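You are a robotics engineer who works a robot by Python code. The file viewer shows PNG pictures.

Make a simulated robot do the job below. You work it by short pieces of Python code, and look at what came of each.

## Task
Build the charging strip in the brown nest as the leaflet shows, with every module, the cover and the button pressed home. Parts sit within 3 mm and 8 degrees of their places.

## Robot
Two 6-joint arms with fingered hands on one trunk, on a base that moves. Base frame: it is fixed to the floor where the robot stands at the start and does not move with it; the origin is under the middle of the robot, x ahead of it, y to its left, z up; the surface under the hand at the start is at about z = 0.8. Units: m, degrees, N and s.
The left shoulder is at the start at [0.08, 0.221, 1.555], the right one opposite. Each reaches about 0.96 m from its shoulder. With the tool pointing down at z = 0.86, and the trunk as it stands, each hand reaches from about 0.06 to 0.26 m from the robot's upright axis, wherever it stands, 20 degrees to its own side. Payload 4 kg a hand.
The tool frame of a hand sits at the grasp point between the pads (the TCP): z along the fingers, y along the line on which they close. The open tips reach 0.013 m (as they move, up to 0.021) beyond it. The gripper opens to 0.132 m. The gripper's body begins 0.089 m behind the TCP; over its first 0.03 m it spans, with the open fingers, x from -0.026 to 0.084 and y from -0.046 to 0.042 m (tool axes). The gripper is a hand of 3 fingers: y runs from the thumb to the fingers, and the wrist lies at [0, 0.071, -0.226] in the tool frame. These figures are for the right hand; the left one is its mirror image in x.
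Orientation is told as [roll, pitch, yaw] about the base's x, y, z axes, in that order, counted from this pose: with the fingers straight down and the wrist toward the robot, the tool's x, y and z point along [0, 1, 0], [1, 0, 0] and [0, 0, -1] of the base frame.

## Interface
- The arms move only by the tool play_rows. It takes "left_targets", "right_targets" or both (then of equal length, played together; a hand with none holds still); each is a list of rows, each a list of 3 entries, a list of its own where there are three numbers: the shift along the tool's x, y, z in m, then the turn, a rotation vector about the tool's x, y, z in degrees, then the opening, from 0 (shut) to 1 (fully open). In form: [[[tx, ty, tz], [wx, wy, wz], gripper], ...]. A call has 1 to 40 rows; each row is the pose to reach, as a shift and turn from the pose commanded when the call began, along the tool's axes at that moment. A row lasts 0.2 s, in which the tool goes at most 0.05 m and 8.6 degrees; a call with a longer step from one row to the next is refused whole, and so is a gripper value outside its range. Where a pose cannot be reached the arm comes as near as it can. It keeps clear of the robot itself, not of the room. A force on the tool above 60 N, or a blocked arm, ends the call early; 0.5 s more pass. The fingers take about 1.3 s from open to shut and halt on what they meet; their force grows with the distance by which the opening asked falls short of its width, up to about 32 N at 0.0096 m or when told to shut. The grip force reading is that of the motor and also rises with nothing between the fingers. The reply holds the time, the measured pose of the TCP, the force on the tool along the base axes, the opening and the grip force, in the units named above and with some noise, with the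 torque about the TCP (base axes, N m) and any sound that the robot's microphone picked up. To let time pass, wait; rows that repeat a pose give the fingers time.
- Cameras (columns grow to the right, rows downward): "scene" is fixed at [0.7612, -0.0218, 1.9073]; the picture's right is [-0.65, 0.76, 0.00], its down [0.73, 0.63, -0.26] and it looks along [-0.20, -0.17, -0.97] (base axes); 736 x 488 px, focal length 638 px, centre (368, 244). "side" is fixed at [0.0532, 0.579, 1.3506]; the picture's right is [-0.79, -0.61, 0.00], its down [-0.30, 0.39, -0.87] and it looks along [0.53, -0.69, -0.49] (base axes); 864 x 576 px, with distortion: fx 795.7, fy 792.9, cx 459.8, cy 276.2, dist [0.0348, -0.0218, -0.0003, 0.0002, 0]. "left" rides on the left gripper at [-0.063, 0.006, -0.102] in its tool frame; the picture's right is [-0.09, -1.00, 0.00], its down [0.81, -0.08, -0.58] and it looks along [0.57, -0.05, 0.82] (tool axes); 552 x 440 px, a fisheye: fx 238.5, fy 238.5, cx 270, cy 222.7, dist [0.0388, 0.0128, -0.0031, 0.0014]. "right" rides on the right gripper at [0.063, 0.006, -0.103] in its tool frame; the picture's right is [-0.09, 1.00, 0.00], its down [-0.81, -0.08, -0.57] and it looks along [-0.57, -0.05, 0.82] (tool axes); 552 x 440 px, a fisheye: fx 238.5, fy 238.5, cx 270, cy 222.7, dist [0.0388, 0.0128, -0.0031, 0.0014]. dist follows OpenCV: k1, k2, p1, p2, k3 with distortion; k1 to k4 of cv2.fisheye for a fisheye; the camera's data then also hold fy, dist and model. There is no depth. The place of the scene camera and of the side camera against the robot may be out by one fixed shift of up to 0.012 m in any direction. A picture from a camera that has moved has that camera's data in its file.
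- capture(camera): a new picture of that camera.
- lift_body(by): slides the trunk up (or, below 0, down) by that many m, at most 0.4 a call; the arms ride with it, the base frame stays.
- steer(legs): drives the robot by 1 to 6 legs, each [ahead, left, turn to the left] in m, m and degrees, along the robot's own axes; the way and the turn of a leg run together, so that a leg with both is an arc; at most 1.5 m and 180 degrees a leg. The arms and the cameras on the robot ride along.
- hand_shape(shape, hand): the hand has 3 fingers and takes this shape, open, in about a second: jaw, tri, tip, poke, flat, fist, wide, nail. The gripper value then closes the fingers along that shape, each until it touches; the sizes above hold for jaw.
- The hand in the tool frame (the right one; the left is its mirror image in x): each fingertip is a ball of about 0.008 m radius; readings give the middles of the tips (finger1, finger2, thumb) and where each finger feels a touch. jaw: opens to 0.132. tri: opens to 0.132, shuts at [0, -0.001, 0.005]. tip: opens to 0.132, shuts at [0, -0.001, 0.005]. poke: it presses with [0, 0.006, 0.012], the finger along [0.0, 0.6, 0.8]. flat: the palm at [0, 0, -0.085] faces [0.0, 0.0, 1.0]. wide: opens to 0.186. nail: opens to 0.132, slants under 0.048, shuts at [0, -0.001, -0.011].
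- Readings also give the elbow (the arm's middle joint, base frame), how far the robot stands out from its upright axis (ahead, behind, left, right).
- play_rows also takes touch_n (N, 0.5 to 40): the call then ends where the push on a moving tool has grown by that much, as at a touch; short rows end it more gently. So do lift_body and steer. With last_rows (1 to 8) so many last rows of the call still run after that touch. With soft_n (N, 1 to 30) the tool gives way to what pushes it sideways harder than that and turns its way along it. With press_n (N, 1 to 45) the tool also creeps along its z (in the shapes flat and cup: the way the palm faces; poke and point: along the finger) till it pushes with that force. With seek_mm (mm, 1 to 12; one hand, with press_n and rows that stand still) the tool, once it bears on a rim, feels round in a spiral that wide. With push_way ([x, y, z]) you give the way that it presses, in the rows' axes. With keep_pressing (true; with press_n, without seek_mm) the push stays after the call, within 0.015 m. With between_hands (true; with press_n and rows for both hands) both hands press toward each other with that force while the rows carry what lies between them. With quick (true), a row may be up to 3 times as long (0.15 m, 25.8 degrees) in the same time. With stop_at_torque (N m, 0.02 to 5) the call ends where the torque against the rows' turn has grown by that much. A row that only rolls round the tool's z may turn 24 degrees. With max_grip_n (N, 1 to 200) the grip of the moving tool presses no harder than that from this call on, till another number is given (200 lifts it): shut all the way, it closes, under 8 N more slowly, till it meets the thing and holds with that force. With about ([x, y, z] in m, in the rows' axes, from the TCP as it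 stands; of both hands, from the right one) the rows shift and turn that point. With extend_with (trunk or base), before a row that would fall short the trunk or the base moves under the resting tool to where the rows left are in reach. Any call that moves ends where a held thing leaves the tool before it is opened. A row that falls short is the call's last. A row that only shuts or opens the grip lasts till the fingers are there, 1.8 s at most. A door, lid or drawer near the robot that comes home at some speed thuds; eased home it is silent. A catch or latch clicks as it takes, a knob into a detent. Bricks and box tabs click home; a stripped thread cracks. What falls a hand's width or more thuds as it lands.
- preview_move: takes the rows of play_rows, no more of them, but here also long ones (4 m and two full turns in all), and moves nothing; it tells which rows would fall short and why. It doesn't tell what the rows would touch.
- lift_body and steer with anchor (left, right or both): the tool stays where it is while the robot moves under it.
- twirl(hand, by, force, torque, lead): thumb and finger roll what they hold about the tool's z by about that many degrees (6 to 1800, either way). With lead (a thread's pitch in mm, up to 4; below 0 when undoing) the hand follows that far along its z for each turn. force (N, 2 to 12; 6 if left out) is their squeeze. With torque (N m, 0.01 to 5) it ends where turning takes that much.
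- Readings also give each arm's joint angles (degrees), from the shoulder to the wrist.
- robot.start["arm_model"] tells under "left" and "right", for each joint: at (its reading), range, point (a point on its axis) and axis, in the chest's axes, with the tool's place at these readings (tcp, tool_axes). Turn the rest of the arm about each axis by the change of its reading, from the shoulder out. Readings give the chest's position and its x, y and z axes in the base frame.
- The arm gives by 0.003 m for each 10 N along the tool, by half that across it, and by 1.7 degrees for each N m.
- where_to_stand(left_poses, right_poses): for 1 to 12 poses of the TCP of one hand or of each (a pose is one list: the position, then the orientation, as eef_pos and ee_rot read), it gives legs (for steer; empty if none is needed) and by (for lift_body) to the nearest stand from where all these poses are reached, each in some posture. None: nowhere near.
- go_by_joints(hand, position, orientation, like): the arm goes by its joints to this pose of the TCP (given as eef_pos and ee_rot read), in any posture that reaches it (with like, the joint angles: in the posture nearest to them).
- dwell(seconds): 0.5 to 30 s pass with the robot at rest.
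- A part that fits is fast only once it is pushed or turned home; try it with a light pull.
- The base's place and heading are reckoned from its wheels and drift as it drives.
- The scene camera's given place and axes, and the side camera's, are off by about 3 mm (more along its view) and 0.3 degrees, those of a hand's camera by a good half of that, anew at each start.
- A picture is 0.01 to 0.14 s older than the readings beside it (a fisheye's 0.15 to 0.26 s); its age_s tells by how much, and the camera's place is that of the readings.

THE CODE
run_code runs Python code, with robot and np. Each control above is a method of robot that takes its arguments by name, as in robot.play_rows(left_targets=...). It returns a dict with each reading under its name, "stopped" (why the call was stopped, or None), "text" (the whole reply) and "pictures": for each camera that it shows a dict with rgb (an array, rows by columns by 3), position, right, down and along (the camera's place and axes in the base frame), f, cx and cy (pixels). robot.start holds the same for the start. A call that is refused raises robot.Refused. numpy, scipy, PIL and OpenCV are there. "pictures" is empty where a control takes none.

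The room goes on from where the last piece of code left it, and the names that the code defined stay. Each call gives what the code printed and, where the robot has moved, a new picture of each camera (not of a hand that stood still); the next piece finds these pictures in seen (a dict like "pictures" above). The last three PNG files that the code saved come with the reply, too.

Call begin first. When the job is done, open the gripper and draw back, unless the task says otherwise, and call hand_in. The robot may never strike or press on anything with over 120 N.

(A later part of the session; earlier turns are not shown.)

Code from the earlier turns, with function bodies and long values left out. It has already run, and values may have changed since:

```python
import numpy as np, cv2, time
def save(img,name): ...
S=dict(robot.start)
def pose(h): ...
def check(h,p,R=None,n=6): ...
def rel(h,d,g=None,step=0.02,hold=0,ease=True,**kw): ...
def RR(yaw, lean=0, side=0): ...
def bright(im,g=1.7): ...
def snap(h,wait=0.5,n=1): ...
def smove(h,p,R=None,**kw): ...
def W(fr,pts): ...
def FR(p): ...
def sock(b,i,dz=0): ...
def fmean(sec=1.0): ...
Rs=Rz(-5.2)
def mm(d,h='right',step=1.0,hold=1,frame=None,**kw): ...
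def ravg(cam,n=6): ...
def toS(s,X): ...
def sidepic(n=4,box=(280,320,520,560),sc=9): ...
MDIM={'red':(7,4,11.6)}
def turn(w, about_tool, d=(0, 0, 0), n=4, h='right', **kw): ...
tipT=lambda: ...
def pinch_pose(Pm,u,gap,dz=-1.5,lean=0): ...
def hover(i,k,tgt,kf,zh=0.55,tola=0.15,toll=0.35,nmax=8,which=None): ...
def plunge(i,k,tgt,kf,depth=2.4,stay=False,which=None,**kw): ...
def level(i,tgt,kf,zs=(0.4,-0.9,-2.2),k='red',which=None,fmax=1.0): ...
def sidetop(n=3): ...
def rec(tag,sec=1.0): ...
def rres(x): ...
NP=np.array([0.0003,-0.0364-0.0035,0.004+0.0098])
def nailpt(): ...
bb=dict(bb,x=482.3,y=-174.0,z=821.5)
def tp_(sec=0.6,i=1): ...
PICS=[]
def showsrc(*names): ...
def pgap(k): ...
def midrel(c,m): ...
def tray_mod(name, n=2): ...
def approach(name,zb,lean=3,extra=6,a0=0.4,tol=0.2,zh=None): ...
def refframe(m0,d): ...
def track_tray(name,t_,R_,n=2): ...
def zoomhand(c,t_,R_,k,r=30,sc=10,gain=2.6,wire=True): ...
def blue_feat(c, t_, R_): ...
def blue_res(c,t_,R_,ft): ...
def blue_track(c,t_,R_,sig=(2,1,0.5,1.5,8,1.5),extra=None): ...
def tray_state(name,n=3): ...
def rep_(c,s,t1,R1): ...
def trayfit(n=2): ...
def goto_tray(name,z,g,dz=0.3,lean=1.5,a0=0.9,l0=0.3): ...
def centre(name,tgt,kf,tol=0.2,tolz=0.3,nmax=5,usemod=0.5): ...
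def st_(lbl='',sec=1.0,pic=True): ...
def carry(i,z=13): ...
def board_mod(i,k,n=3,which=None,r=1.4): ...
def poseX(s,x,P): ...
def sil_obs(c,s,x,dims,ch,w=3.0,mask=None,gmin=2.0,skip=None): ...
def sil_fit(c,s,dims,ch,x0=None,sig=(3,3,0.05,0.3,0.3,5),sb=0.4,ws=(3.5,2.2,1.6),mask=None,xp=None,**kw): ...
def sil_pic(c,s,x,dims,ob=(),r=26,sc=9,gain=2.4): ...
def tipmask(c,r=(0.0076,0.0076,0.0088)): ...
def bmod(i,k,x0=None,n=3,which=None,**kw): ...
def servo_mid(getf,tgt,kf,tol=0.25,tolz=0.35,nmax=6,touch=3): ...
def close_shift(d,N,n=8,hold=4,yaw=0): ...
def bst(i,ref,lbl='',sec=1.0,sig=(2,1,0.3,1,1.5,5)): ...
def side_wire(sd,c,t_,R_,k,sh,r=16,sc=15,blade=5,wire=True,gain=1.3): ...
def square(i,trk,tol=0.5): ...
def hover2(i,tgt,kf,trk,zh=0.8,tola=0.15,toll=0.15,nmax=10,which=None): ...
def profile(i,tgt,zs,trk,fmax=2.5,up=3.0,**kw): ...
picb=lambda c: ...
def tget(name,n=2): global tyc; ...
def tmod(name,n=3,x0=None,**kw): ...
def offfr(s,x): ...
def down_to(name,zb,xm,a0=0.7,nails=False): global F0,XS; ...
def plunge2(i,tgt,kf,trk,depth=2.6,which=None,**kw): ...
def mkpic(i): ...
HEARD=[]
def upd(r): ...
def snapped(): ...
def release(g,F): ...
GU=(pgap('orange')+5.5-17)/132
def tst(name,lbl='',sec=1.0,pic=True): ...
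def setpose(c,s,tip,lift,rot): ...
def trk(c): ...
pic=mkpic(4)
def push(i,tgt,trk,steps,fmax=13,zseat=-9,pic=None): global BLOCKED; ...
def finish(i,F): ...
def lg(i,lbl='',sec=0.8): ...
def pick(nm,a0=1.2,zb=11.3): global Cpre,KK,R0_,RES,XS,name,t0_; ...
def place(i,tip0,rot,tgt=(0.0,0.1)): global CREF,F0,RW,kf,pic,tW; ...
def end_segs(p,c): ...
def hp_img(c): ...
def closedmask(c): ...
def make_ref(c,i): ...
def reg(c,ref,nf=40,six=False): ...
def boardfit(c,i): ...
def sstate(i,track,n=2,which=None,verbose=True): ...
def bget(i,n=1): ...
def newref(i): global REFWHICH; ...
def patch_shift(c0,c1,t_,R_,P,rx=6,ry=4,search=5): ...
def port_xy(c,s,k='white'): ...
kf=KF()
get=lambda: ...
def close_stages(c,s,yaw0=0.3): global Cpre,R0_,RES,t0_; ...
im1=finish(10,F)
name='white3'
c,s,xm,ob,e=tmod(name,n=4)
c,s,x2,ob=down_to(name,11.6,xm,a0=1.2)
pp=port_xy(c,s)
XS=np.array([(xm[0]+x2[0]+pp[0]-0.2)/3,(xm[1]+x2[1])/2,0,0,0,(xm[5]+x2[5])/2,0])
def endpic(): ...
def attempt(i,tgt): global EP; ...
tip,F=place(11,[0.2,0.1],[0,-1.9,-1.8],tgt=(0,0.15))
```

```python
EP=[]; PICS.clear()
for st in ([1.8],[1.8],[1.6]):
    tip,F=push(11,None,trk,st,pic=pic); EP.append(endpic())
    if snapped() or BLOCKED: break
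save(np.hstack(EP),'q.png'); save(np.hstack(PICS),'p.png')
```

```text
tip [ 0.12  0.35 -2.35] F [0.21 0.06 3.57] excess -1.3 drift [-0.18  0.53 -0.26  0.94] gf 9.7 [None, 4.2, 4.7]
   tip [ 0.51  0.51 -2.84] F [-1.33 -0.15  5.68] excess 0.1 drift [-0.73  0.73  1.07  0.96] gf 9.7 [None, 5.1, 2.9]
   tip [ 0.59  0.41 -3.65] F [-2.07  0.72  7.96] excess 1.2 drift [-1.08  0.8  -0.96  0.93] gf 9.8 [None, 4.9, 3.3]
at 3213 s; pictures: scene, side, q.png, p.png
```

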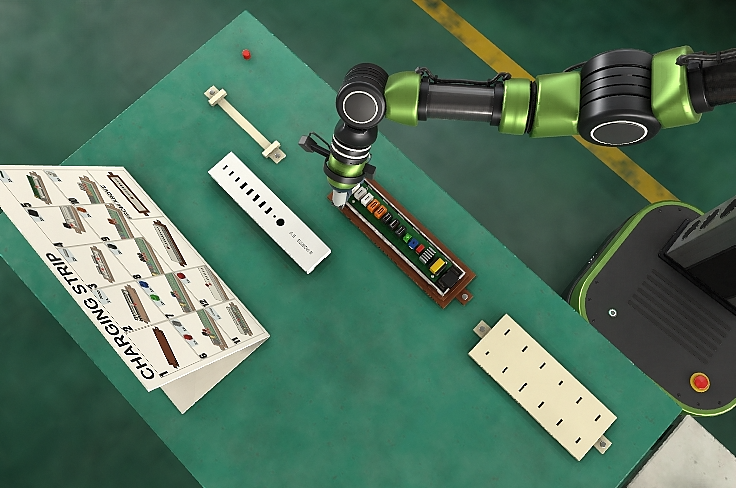

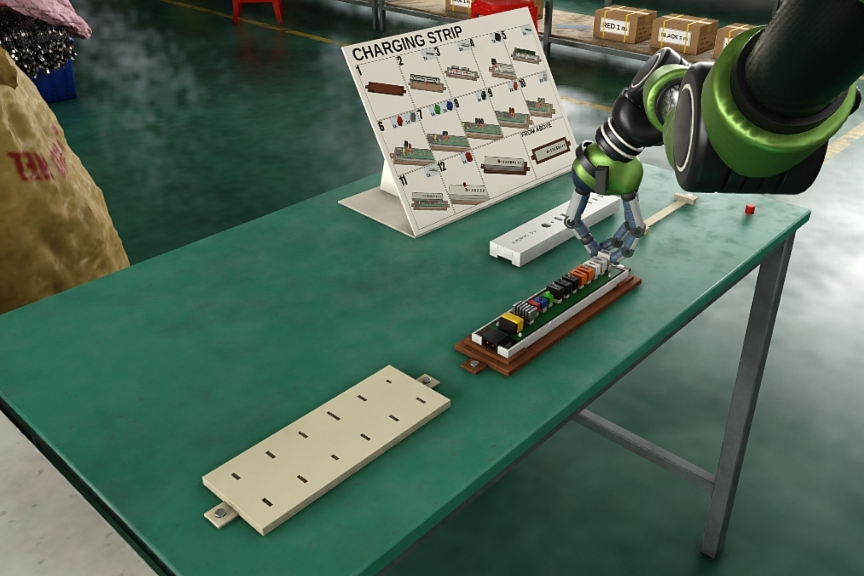

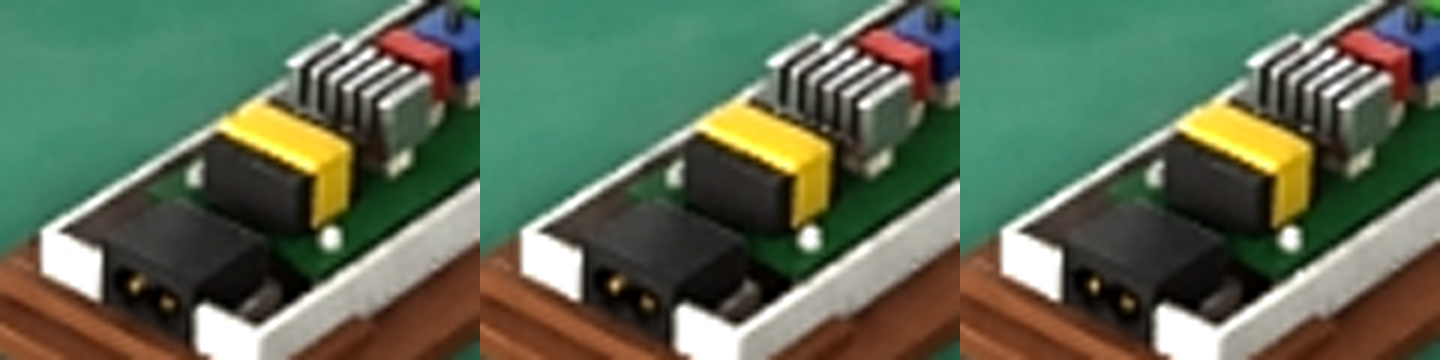

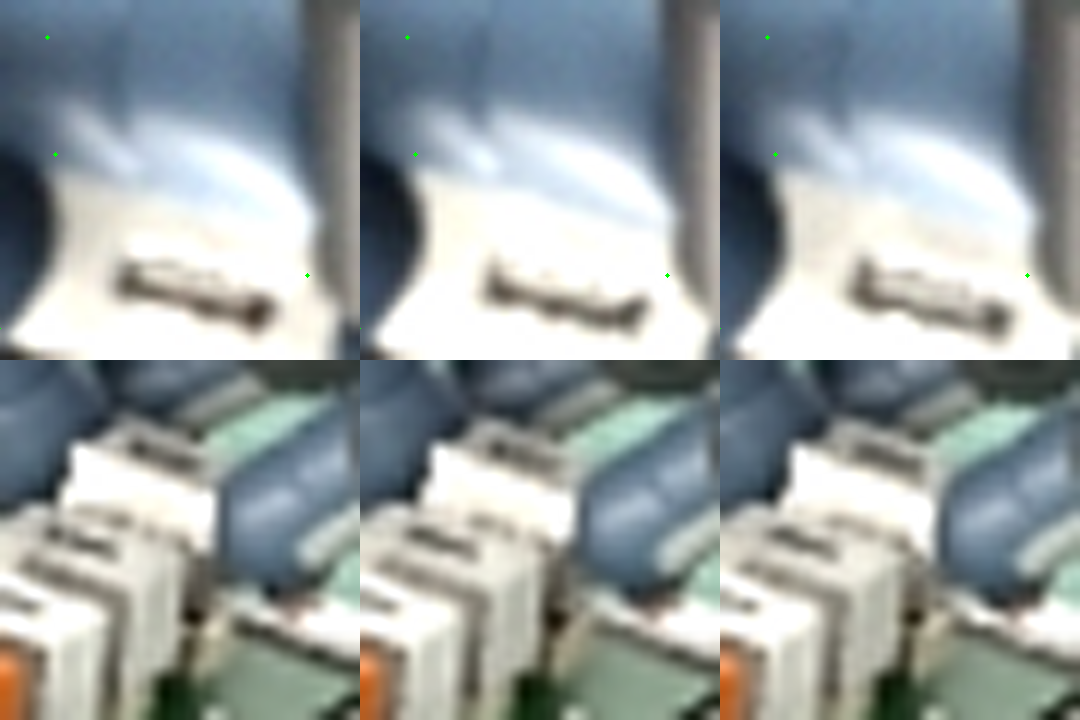

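```python
EP=[]; PICS.clear()
mm([-0.9,0.1,0.8],step=0.4); c,s,tip,F=lg(11,'shifted'); PICS.append(pic(c))
for st in ([1.3],[1.3],[1.3]):
    tip,F=push(11,None,trk,st,pic=pic); EP.append(endpic())
    if snapped() or BLOCKED or abs(F[0])>2.5: break
save(np.hstack(EP),'q.png'); save(np.hstack(PICS),'p.png')
```

```text
shifted tip [-0.03  0.5  -3.48] F [ 0.26 -0.17  5.41] socket in world [ 1.7  -1.48  2.03] -5.24 hand [ 6.02 -6.12 19.37] drift [-0.64  0.79  1.95  0.94]
   tip [ 0.01  0.19 -3.7 ] F [-0.39  0.71  6.5 ] excess -0.3 drift [-0.84  0.8  -0.14  0.93] gf 10.0 [None, 4.6, 3.2]
   tip [ 0.05 -0.06 -5.74] F [-0.74 -0.1   7.39] excess -2.4 drift [-0.76  1.    1.16  0.94] gf 10.1 [None, 4.4, 3.1]
   tip [ 0.07  0.49 -6.07] F [-1.1  -0.51  8.23] excess -2.0 drift [-0.81  1.14  0.37  0.95] gf 9.4 [None, 4.0, 2.5]
at 3221 s; pictures: scene, side, q.png, p.png
```

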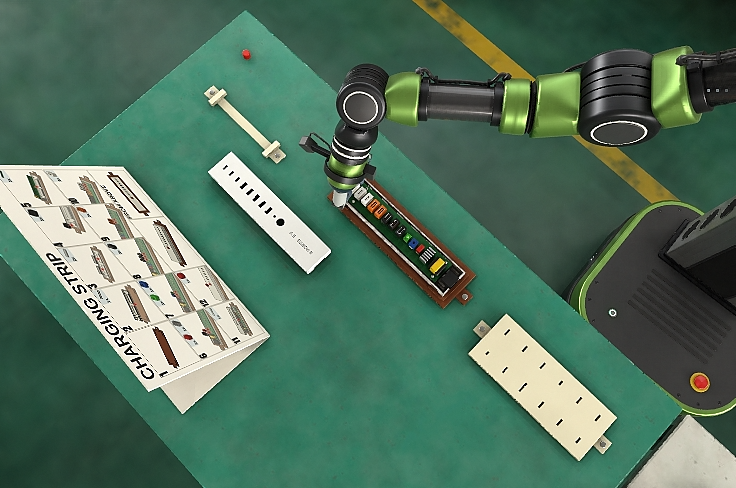

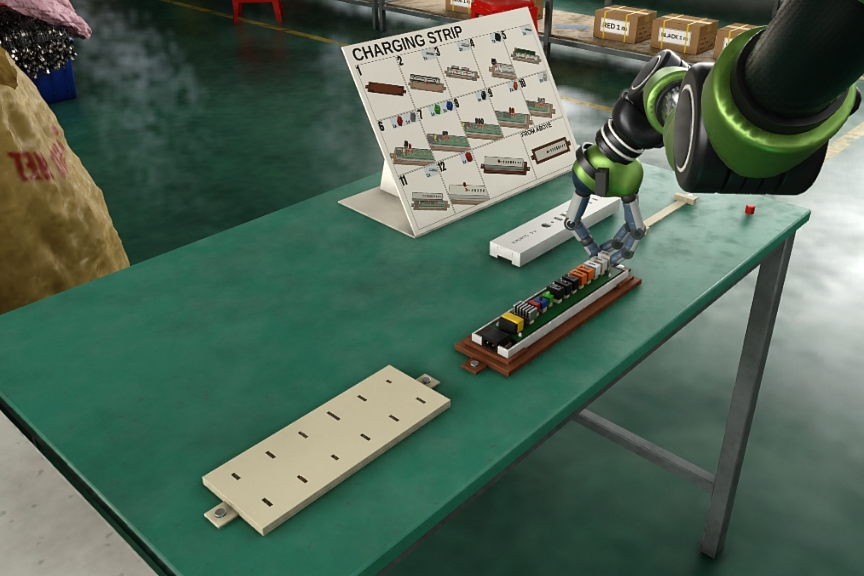

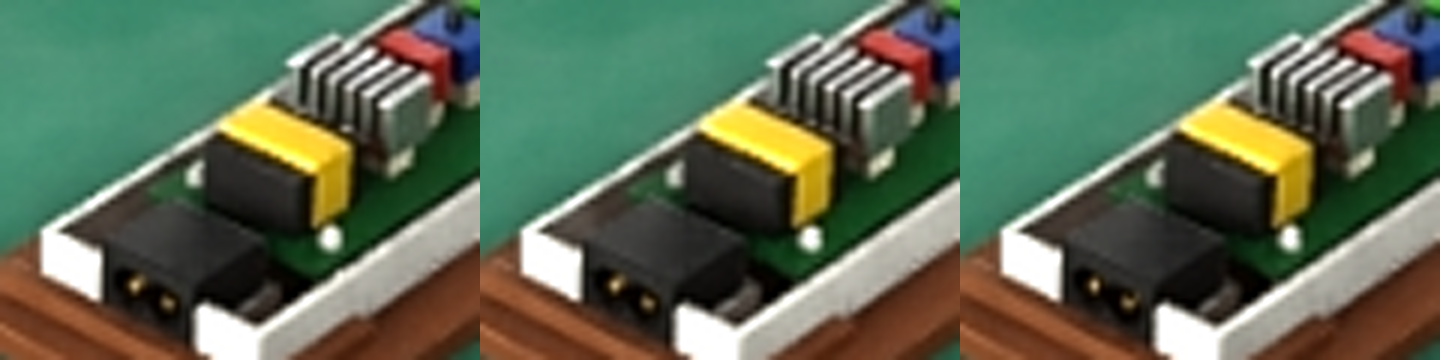

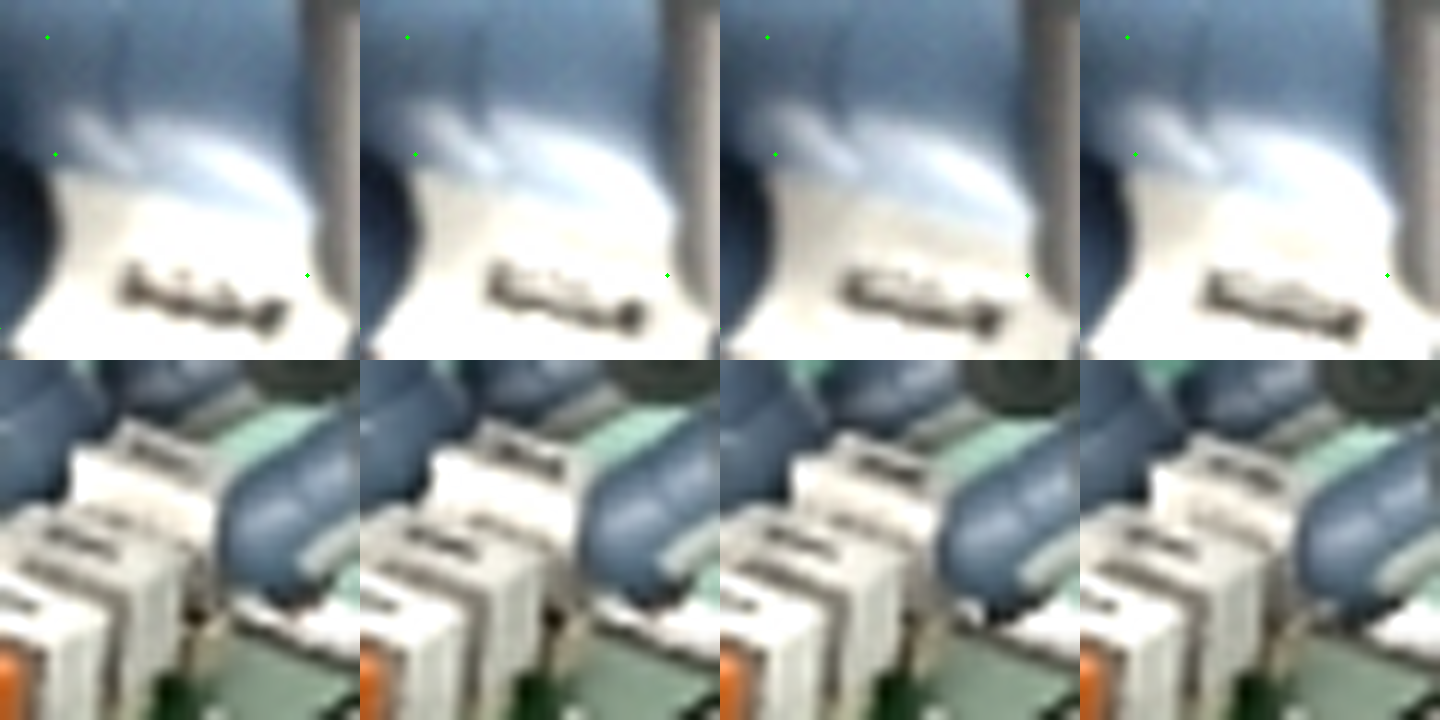

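```python
EP=[]; PICS.clear()
tip,F=push(11,None,trk,[1.1,1.0,1.0,1.0],pic=pic,zseat=-10.5)
if snapped():
    c,s,tip,F=lg(11,'seat'); GU0=GU; GU=0.16; im1=finish(11,F); save(np.hstack([im1,endpic()]),'q.png')
save(np.hstack(PICS),'p.png')
```

```text
tip [-0.05  0.08 -6.79] F [-0.42 -0.12  9.12] excess -2.2 drift [-0.85  1.29 -0.7   0.94] gf 9.9 [None, 4.0, 2.6]
   tip [-0.07  0.09 -6.83] F [-0.45  0.32  9.17] excess -2.2 drift [-0.85  1.26 -0.95  0.94] gf 10.1 [None, 3.9, 3.1]
>> heard: snap
   tip [ 0.04  0.36 -8.5 ] F [-1.4   0.44  8.45] excess -5.3 drift [-0.82  1.27 -1.08  0.95] gf 9.9 [None, 3.6, 3.3]
seat tip [ 0.11  0.4  -8.47] F [-1.62  0.36  8.72] socket in world [ 2.97 -1.34  1.41] -5.35 hand [ 7.43 -6.08 13.77] drift [-0.76  1.33 -0.56  0.94]
unloaded [-0.09  0.52  2.36]
open [-0.21 -0.2  -0.22] None
heard since []
at 3235 s; pictures: scene, right, side, q.png, p.png
```

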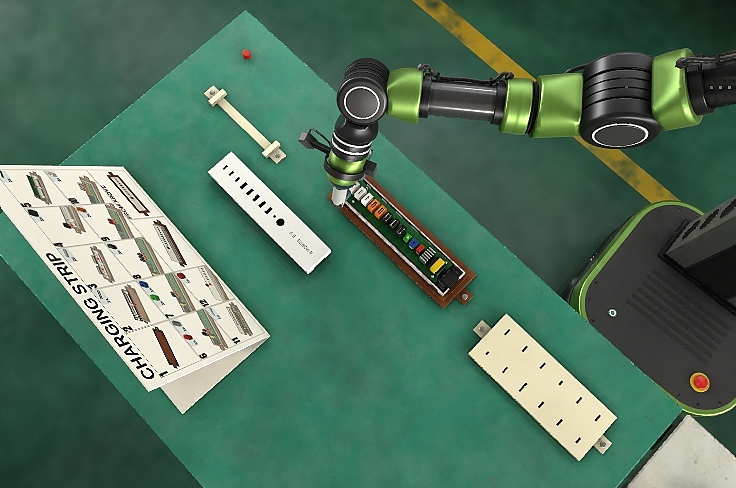

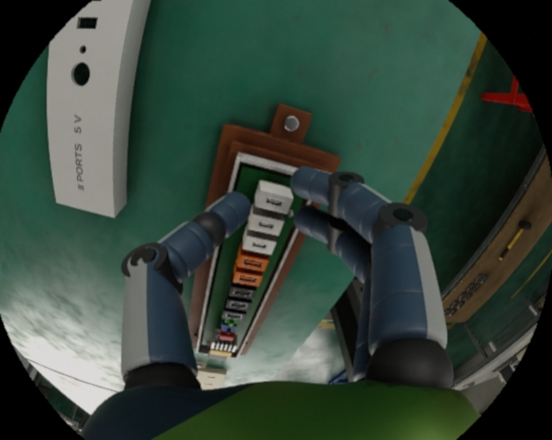

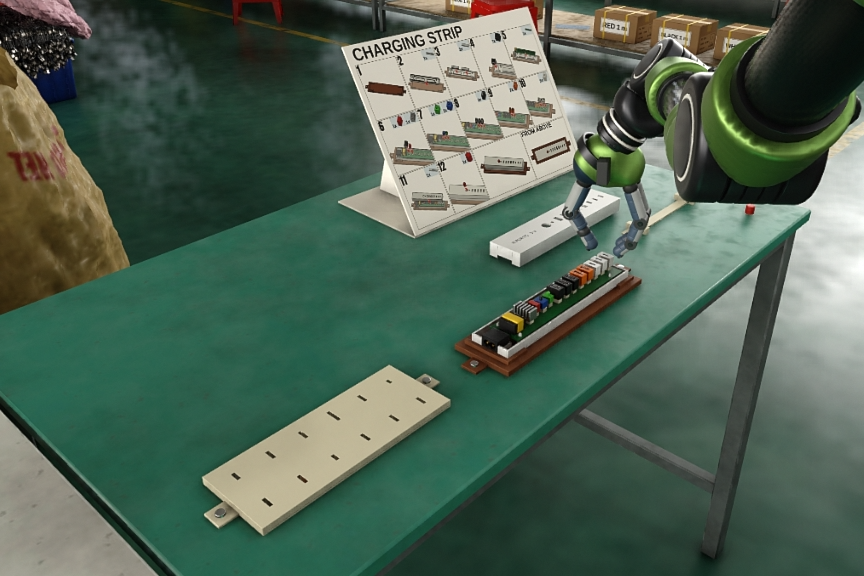

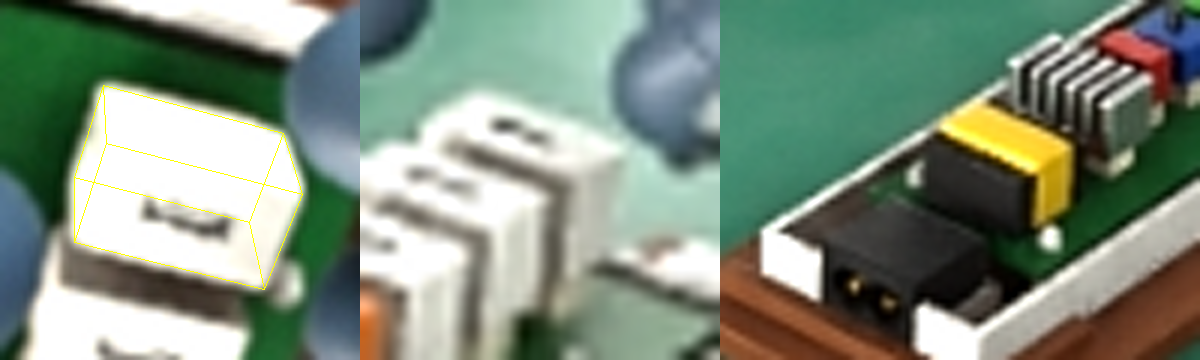

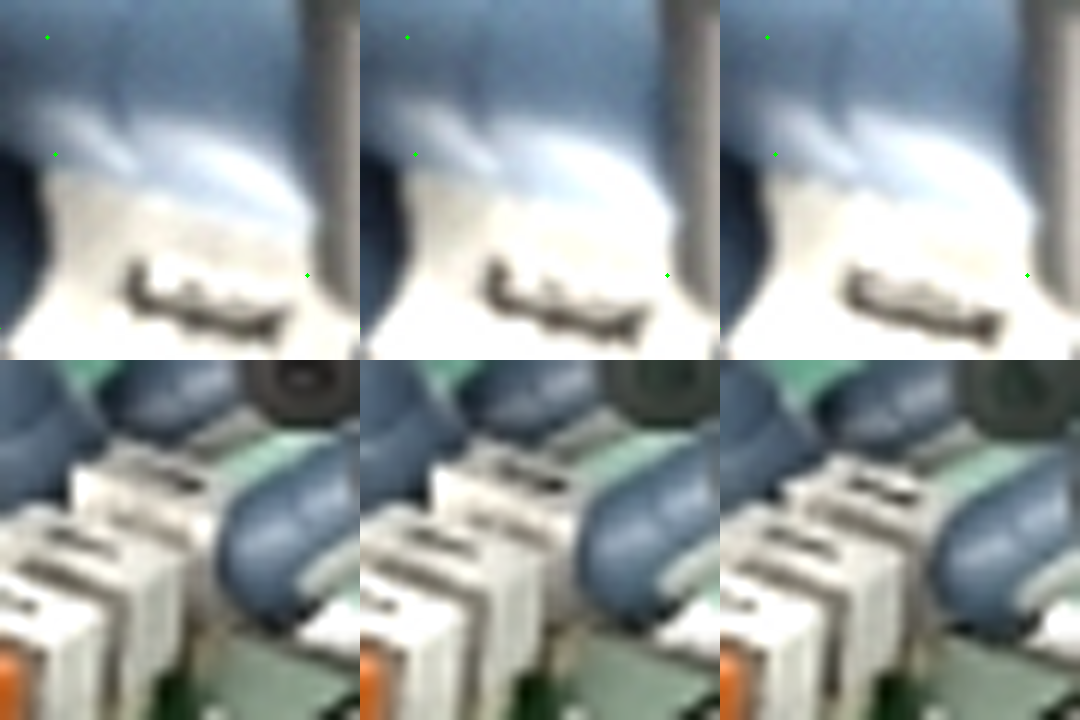

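```python
HEARD.clear()
p0=pose('right')[0]; rel('right',[0,0,0.885-p0[2]],step=0.012)
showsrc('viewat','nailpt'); print(NP)
KINDS=['sink','red','blue','green']+['black']*3+['orange']*2+['white']*3
MDIM['sink']=(13,7,14.2)
VW=[]
for l_ in (-70,30):
    X=W(FR(bb),[[20,l_,0]])[0]; R=RR(250); p=np.r_[X[:2],0.875]; print(check('right',p,R))
    smove('right',p,R,g=0.9,step=0.03,hold=1); VW.append(snap('right',n=4))
save(np.vstack([cv2.resize(bright(c['rgb'][90:290,76:476],1.7),None,fx=3,fy=3,interpolation=cv2.INTER_CUBIC) for c in VW]),'p.png')
```

```text
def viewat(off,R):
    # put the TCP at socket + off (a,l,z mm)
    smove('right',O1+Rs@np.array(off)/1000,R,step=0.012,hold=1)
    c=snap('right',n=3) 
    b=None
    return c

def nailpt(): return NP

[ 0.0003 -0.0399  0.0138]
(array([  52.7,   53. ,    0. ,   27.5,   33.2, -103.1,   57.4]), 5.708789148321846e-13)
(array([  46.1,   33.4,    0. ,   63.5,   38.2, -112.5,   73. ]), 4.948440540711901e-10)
at 3243 s; pictures: scene, right, side, p.png
```

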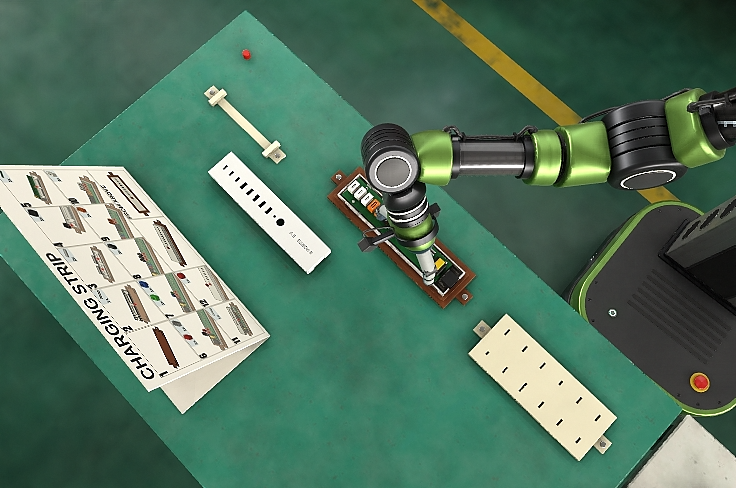

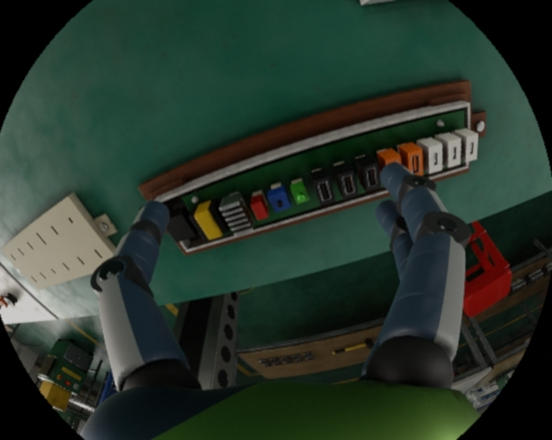

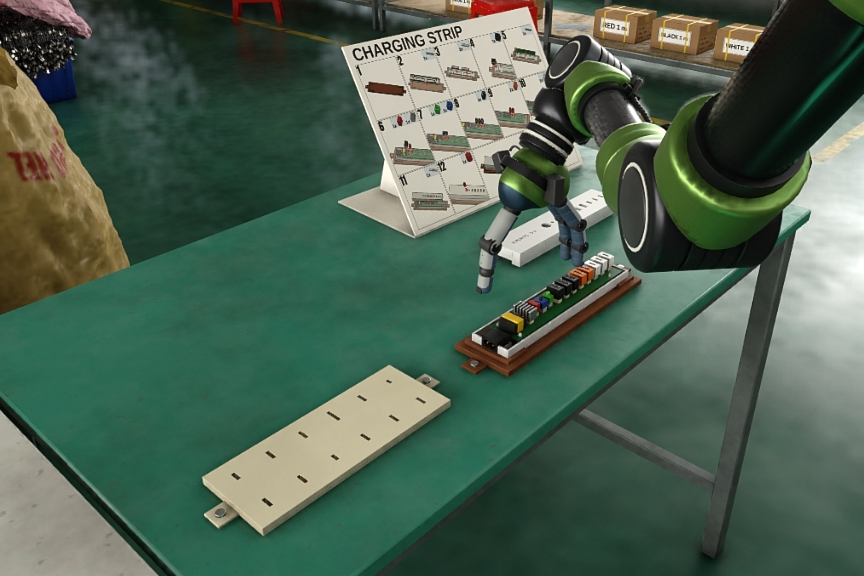

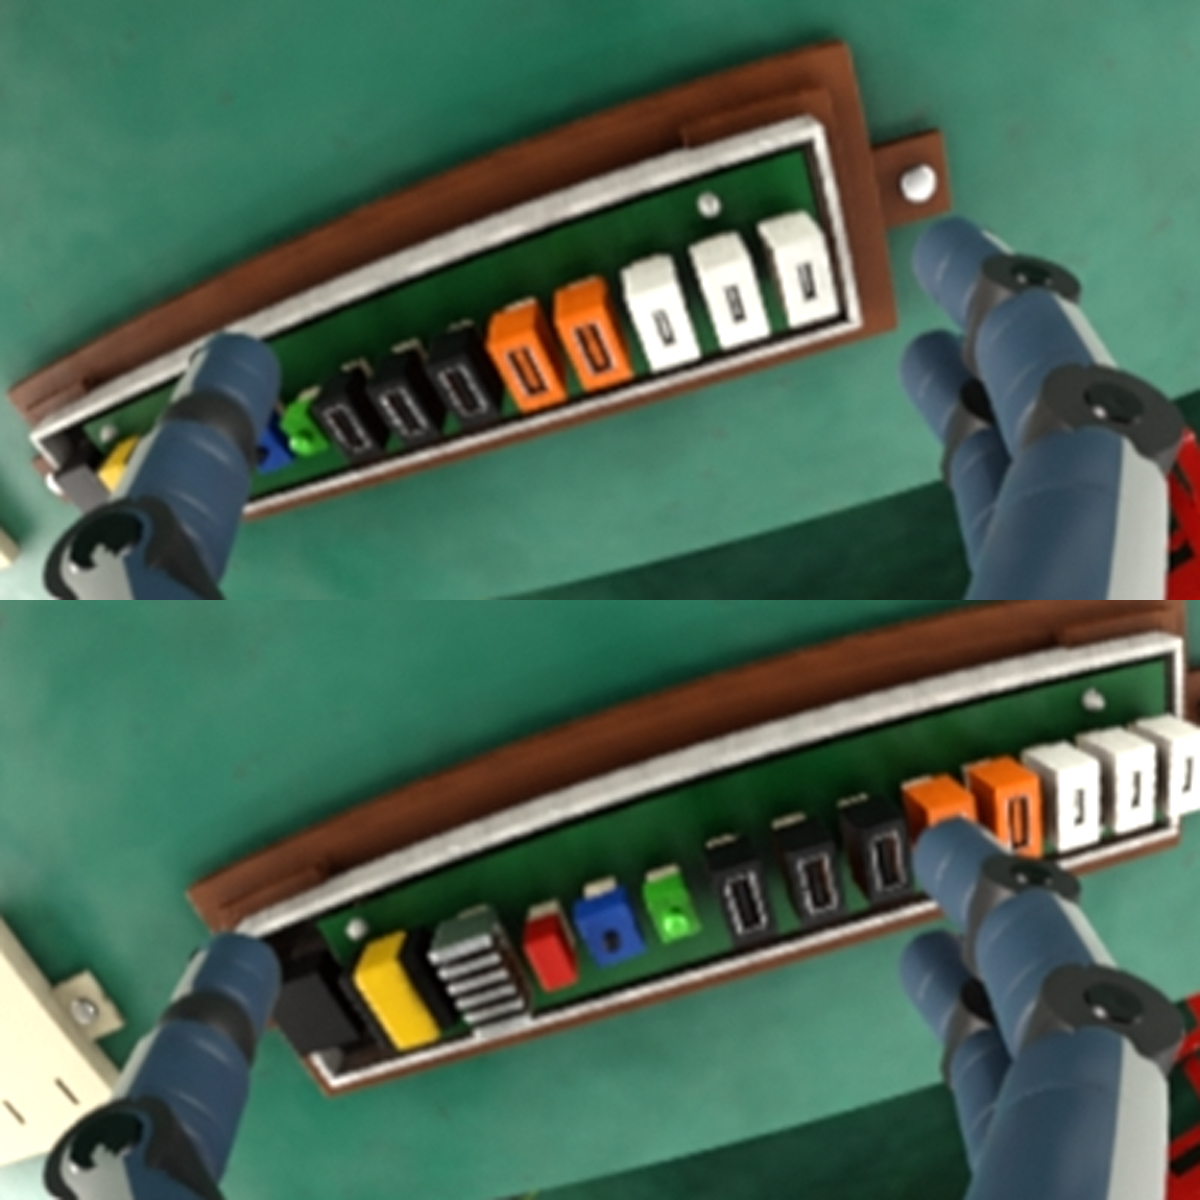

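```python
R=RR(175); s0=sock(bb,0); HEARD.clear()
def nail_to(s,q,R,**kw): return smove('right',W(FR(s),[q])[0]-R@NP,R,**kw)
nail_to(s0,[0,5.3,45],R,g=0.42,step=0.025); nail_to(s0,[0,5.3,19],R,step=0.005,hold=1,touch_n=3); F0=fmean(1.2)
def sinkpic(): return sidepic(4,box=(292,332,500,540),sc=9)
EP=[sinkpic()]
mm([0,0,-8],step=0.5,touch_n=2.5); F=Rs.T@(fmean(0.8)-F0); print(F.round(2),S.get('right_touch'),toS(s0,pose('right')[0]+pose('right')[1]@NP).round(1)); EP.append(sinkpic())
mm([0,0,8],step=2); nail_to(s0,[0,0,19],R,step=0.003,hold=1,touch_n=3)
mm([0,0,-14],step=0.6,touch_n=9.5); F=Rs.T@(fmean(0.8)-F0); print(F.round(2),S.get('right_touch'),toS(s0,pose('right')[0]+pose('right')[1]@NP).round(1)); EP.append(sinkpic())
mm([0,0,14],step=1.5); mm([0,0,25],step=6); EP.append(sinkpic()); print(HEARD)
save(np.hstack(EP),'p.png')
```

```text
[-0.    0.15  1.07] [None, None, [0.0015, -0.0402, 0.0141]] [-1.5  5.7 14.4]
[-0.54  0.51  3.22] [None, None, [0.002, -0.0409, 0.0135]] [-1.4  0.4 14.3]
[]
at 3266 s; pictures: scene, right, side, p.png
```

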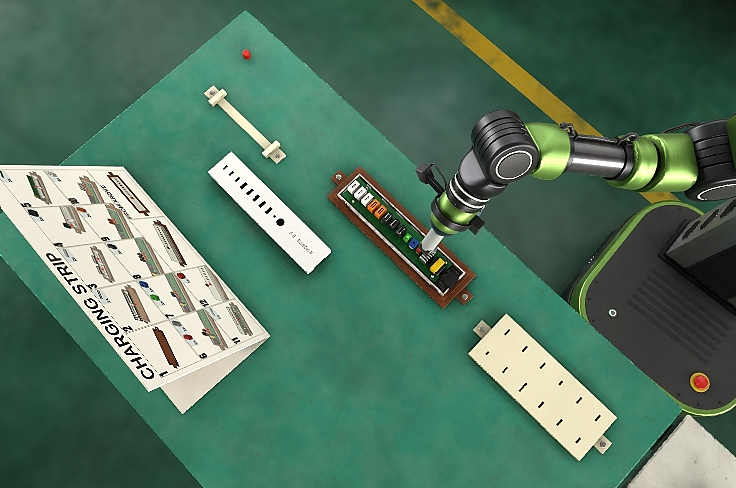

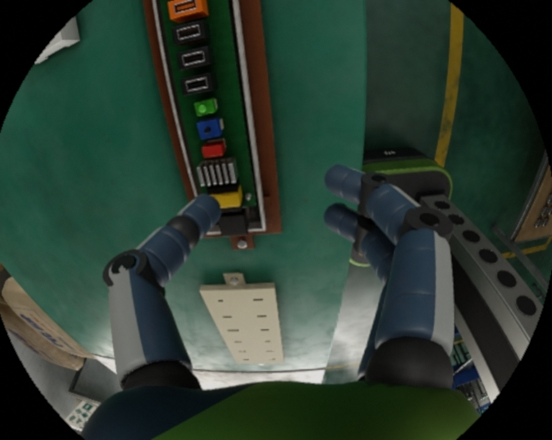

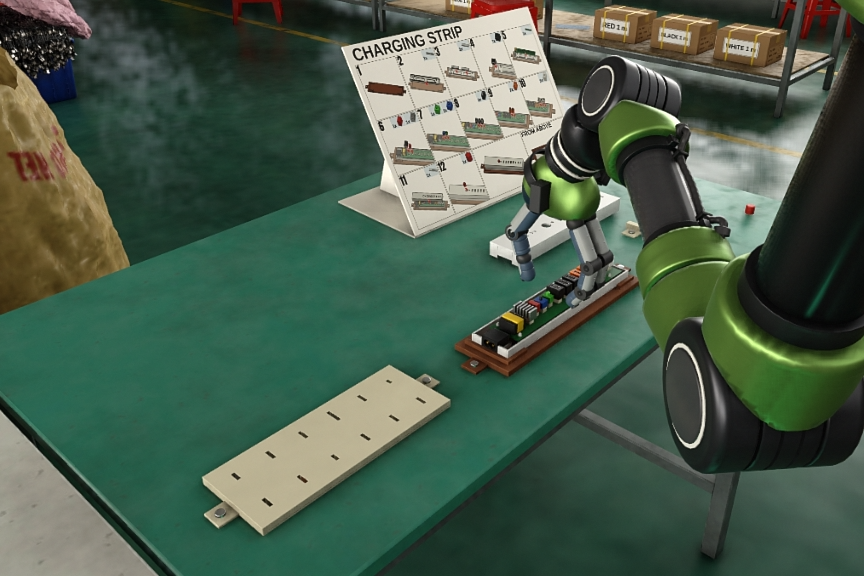

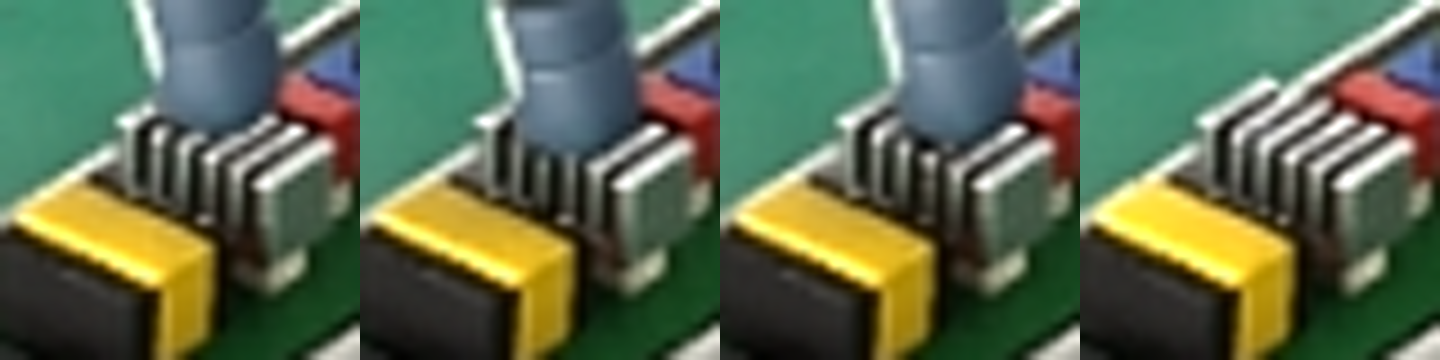

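```python
p0=pose('right')[0]; rel('right',[0,0,0.93-p0[2]],step=0.015)
print({k:v for k,v in S.items() if 'base' in k or 'chest' in k or 'reach' in k or 'stand' in k})
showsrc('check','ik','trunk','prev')
pc=np.array([0.605,-0.383,0.815]); ps=np.array([0.482,-0.174,0.835])
for dy in (-0.2,-0.25,-0.3):
    for dx in (0,):
        d=np.array([dx,dy,0]); print(dx,dy)
        for P,yw in ((pc,177.3),(pc+[0,0,0.07],177.3),(ps,174.8),(ps+[0,0,0.05],174.8)):
            q,e=check('right',P-d,RR(yw)); print('    ',q,round(e,2))
```

```text
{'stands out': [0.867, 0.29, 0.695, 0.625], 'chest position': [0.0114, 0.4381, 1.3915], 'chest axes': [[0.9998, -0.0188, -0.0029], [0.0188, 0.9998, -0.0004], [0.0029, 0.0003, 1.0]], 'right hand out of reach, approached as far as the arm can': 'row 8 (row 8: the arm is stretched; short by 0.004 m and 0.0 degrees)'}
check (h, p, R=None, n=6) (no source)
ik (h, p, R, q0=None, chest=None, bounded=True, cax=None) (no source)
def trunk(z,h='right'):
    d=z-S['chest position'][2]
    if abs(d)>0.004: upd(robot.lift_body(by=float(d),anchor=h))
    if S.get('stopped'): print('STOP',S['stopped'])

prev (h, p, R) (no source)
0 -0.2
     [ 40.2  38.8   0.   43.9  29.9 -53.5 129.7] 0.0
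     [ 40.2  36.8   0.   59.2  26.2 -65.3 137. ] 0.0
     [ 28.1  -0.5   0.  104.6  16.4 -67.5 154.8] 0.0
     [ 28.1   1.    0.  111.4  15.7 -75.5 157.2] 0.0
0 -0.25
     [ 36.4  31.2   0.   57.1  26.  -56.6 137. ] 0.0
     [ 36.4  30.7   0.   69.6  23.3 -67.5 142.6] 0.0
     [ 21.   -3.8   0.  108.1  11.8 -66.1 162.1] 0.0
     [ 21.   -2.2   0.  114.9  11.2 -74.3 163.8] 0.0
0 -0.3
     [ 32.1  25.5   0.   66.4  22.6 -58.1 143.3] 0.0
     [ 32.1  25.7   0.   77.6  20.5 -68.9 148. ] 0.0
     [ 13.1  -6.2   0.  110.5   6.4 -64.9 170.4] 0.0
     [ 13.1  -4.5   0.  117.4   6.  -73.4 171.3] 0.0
at 3268 s; pictures: scene, right, side
```

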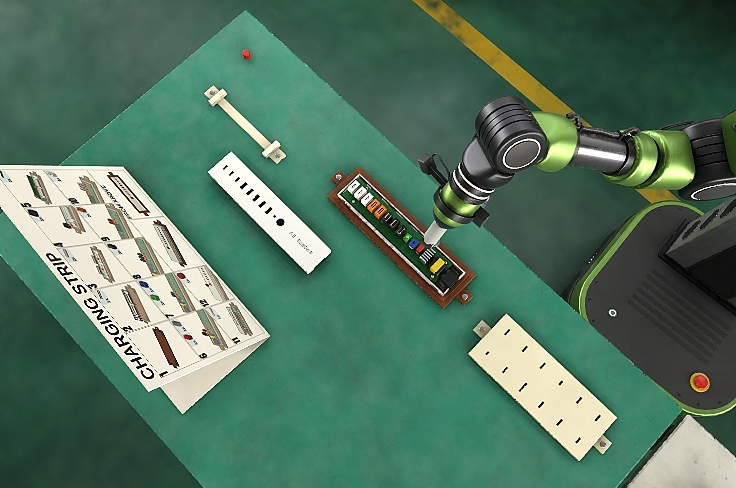

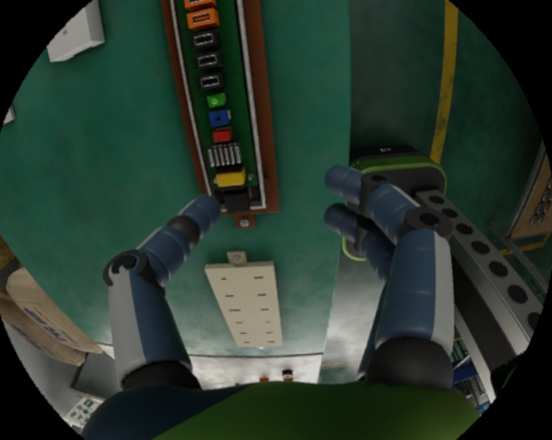

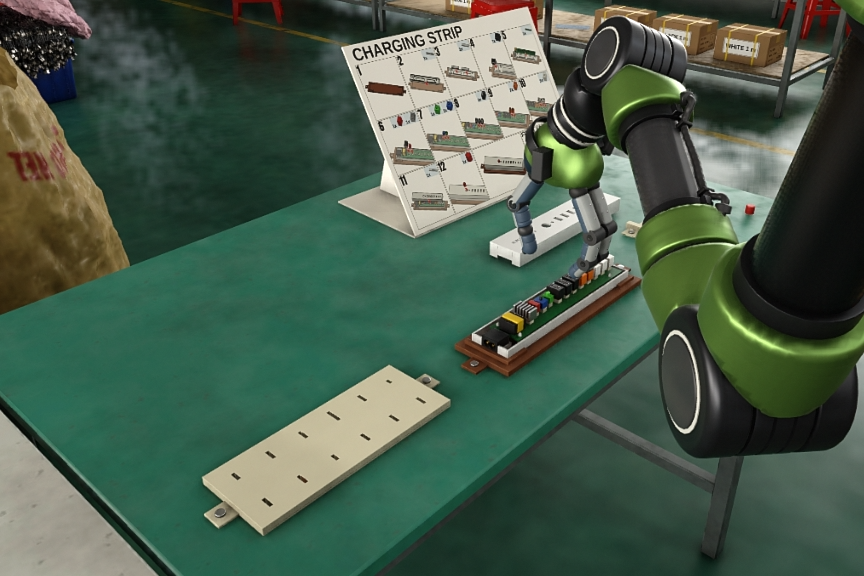

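```python
r=upd(robot.steer(legs=[[0.004,-0.22,0]])); print(r.get('stopped'),S['chest position'],pose('right')[0])
smove('right',np.array([0.600,-0.383,0.90]),RR(177.3),g=0.75,step=0.03,hold=1)
CV=[snap('right',n=4)]
save(cv2.resize(bright(CV[0]['rgb'],1.3),None,fx=2.2,fy=2.2,interpolation=cv2.INTER_CUBIC),'p.png')
```

```text
None [0.0108, 0.2132, 1.3915] [ 0.4475 -0.3303  0.9282]
at 3273 s; pictures: scene, right, left, side, p.png
```

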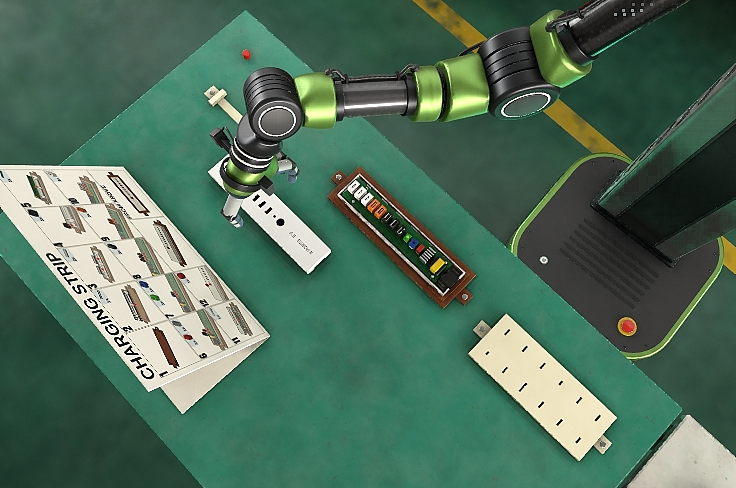

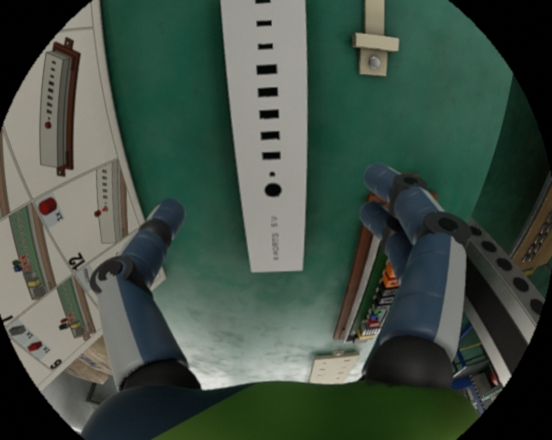

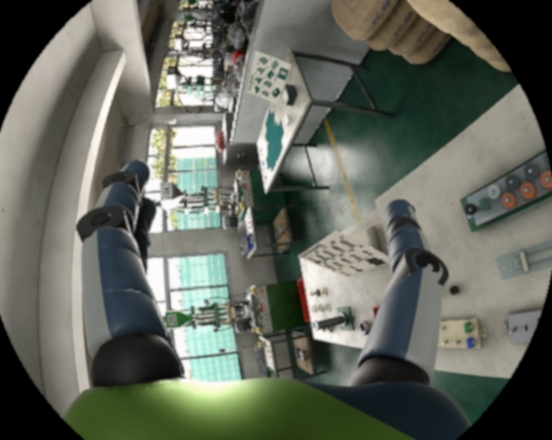

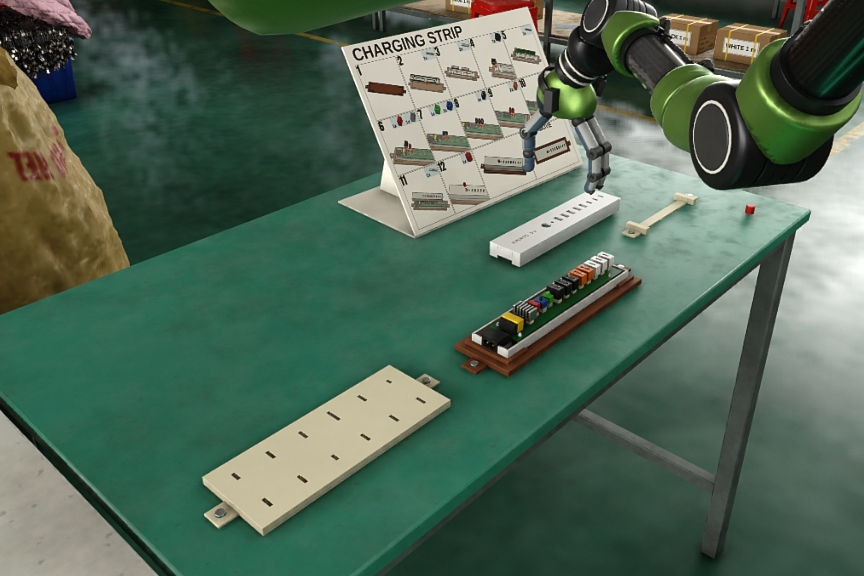

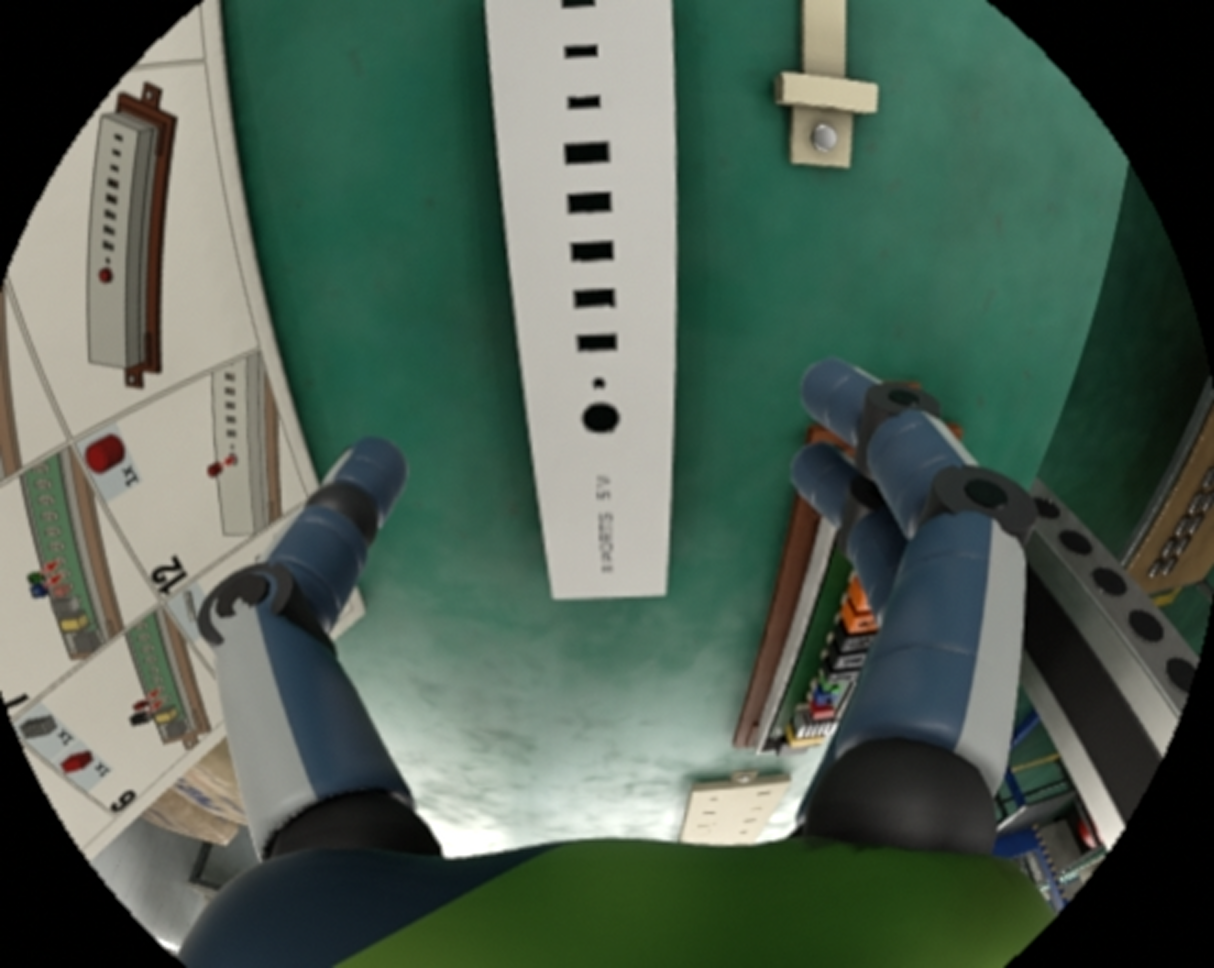

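```python
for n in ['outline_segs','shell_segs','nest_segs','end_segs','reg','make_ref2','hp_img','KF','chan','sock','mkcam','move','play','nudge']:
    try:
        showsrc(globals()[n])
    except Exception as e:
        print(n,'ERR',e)
print(bb)
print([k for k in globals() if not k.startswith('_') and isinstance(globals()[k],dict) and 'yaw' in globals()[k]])
sc_=ravg('scene',4); sd_=ravg('side',4)
save(cv2.resize(sc_['rgb'],None,fx=2,fy=2,interpolation=cv2.INTER_CUBIC),'a.png')
save(cv2.resize(sd_['rgb'],None,fx=1.7,fy=1.7,interpolation=cv2.INTER_CUBIC),'b.png')
save(cv2.resize(bright(CV[0]['rgb'],1.3),None,fx=2.5,fy=2.5,interpolation=cv2.INTER_CUBIC),'c.png')
```

```text
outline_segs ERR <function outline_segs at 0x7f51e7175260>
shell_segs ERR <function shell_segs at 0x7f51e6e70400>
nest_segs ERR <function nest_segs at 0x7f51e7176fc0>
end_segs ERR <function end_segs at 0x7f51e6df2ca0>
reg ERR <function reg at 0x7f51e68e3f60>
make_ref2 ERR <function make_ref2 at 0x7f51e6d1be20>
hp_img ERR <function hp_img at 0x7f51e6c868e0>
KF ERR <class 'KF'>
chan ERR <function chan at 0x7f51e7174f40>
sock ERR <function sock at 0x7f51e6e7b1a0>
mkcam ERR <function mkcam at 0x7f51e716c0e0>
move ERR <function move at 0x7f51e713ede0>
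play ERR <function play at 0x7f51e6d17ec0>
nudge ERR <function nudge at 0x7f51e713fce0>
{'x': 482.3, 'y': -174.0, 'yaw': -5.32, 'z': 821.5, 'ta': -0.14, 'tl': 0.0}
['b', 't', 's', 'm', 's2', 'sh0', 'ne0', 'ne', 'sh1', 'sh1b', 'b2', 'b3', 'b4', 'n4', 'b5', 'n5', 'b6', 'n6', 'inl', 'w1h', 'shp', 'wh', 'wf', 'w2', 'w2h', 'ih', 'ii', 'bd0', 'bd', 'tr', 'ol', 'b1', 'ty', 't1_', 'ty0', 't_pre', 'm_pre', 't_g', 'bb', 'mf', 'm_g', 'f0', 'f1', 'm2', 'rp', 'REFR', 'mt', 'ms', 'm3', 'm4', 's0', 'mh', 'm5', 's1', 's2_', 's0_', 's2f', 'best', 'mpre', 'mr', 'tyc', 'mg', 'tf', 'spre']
at 3273 s; pictures: a.png, b.png, c.png
```

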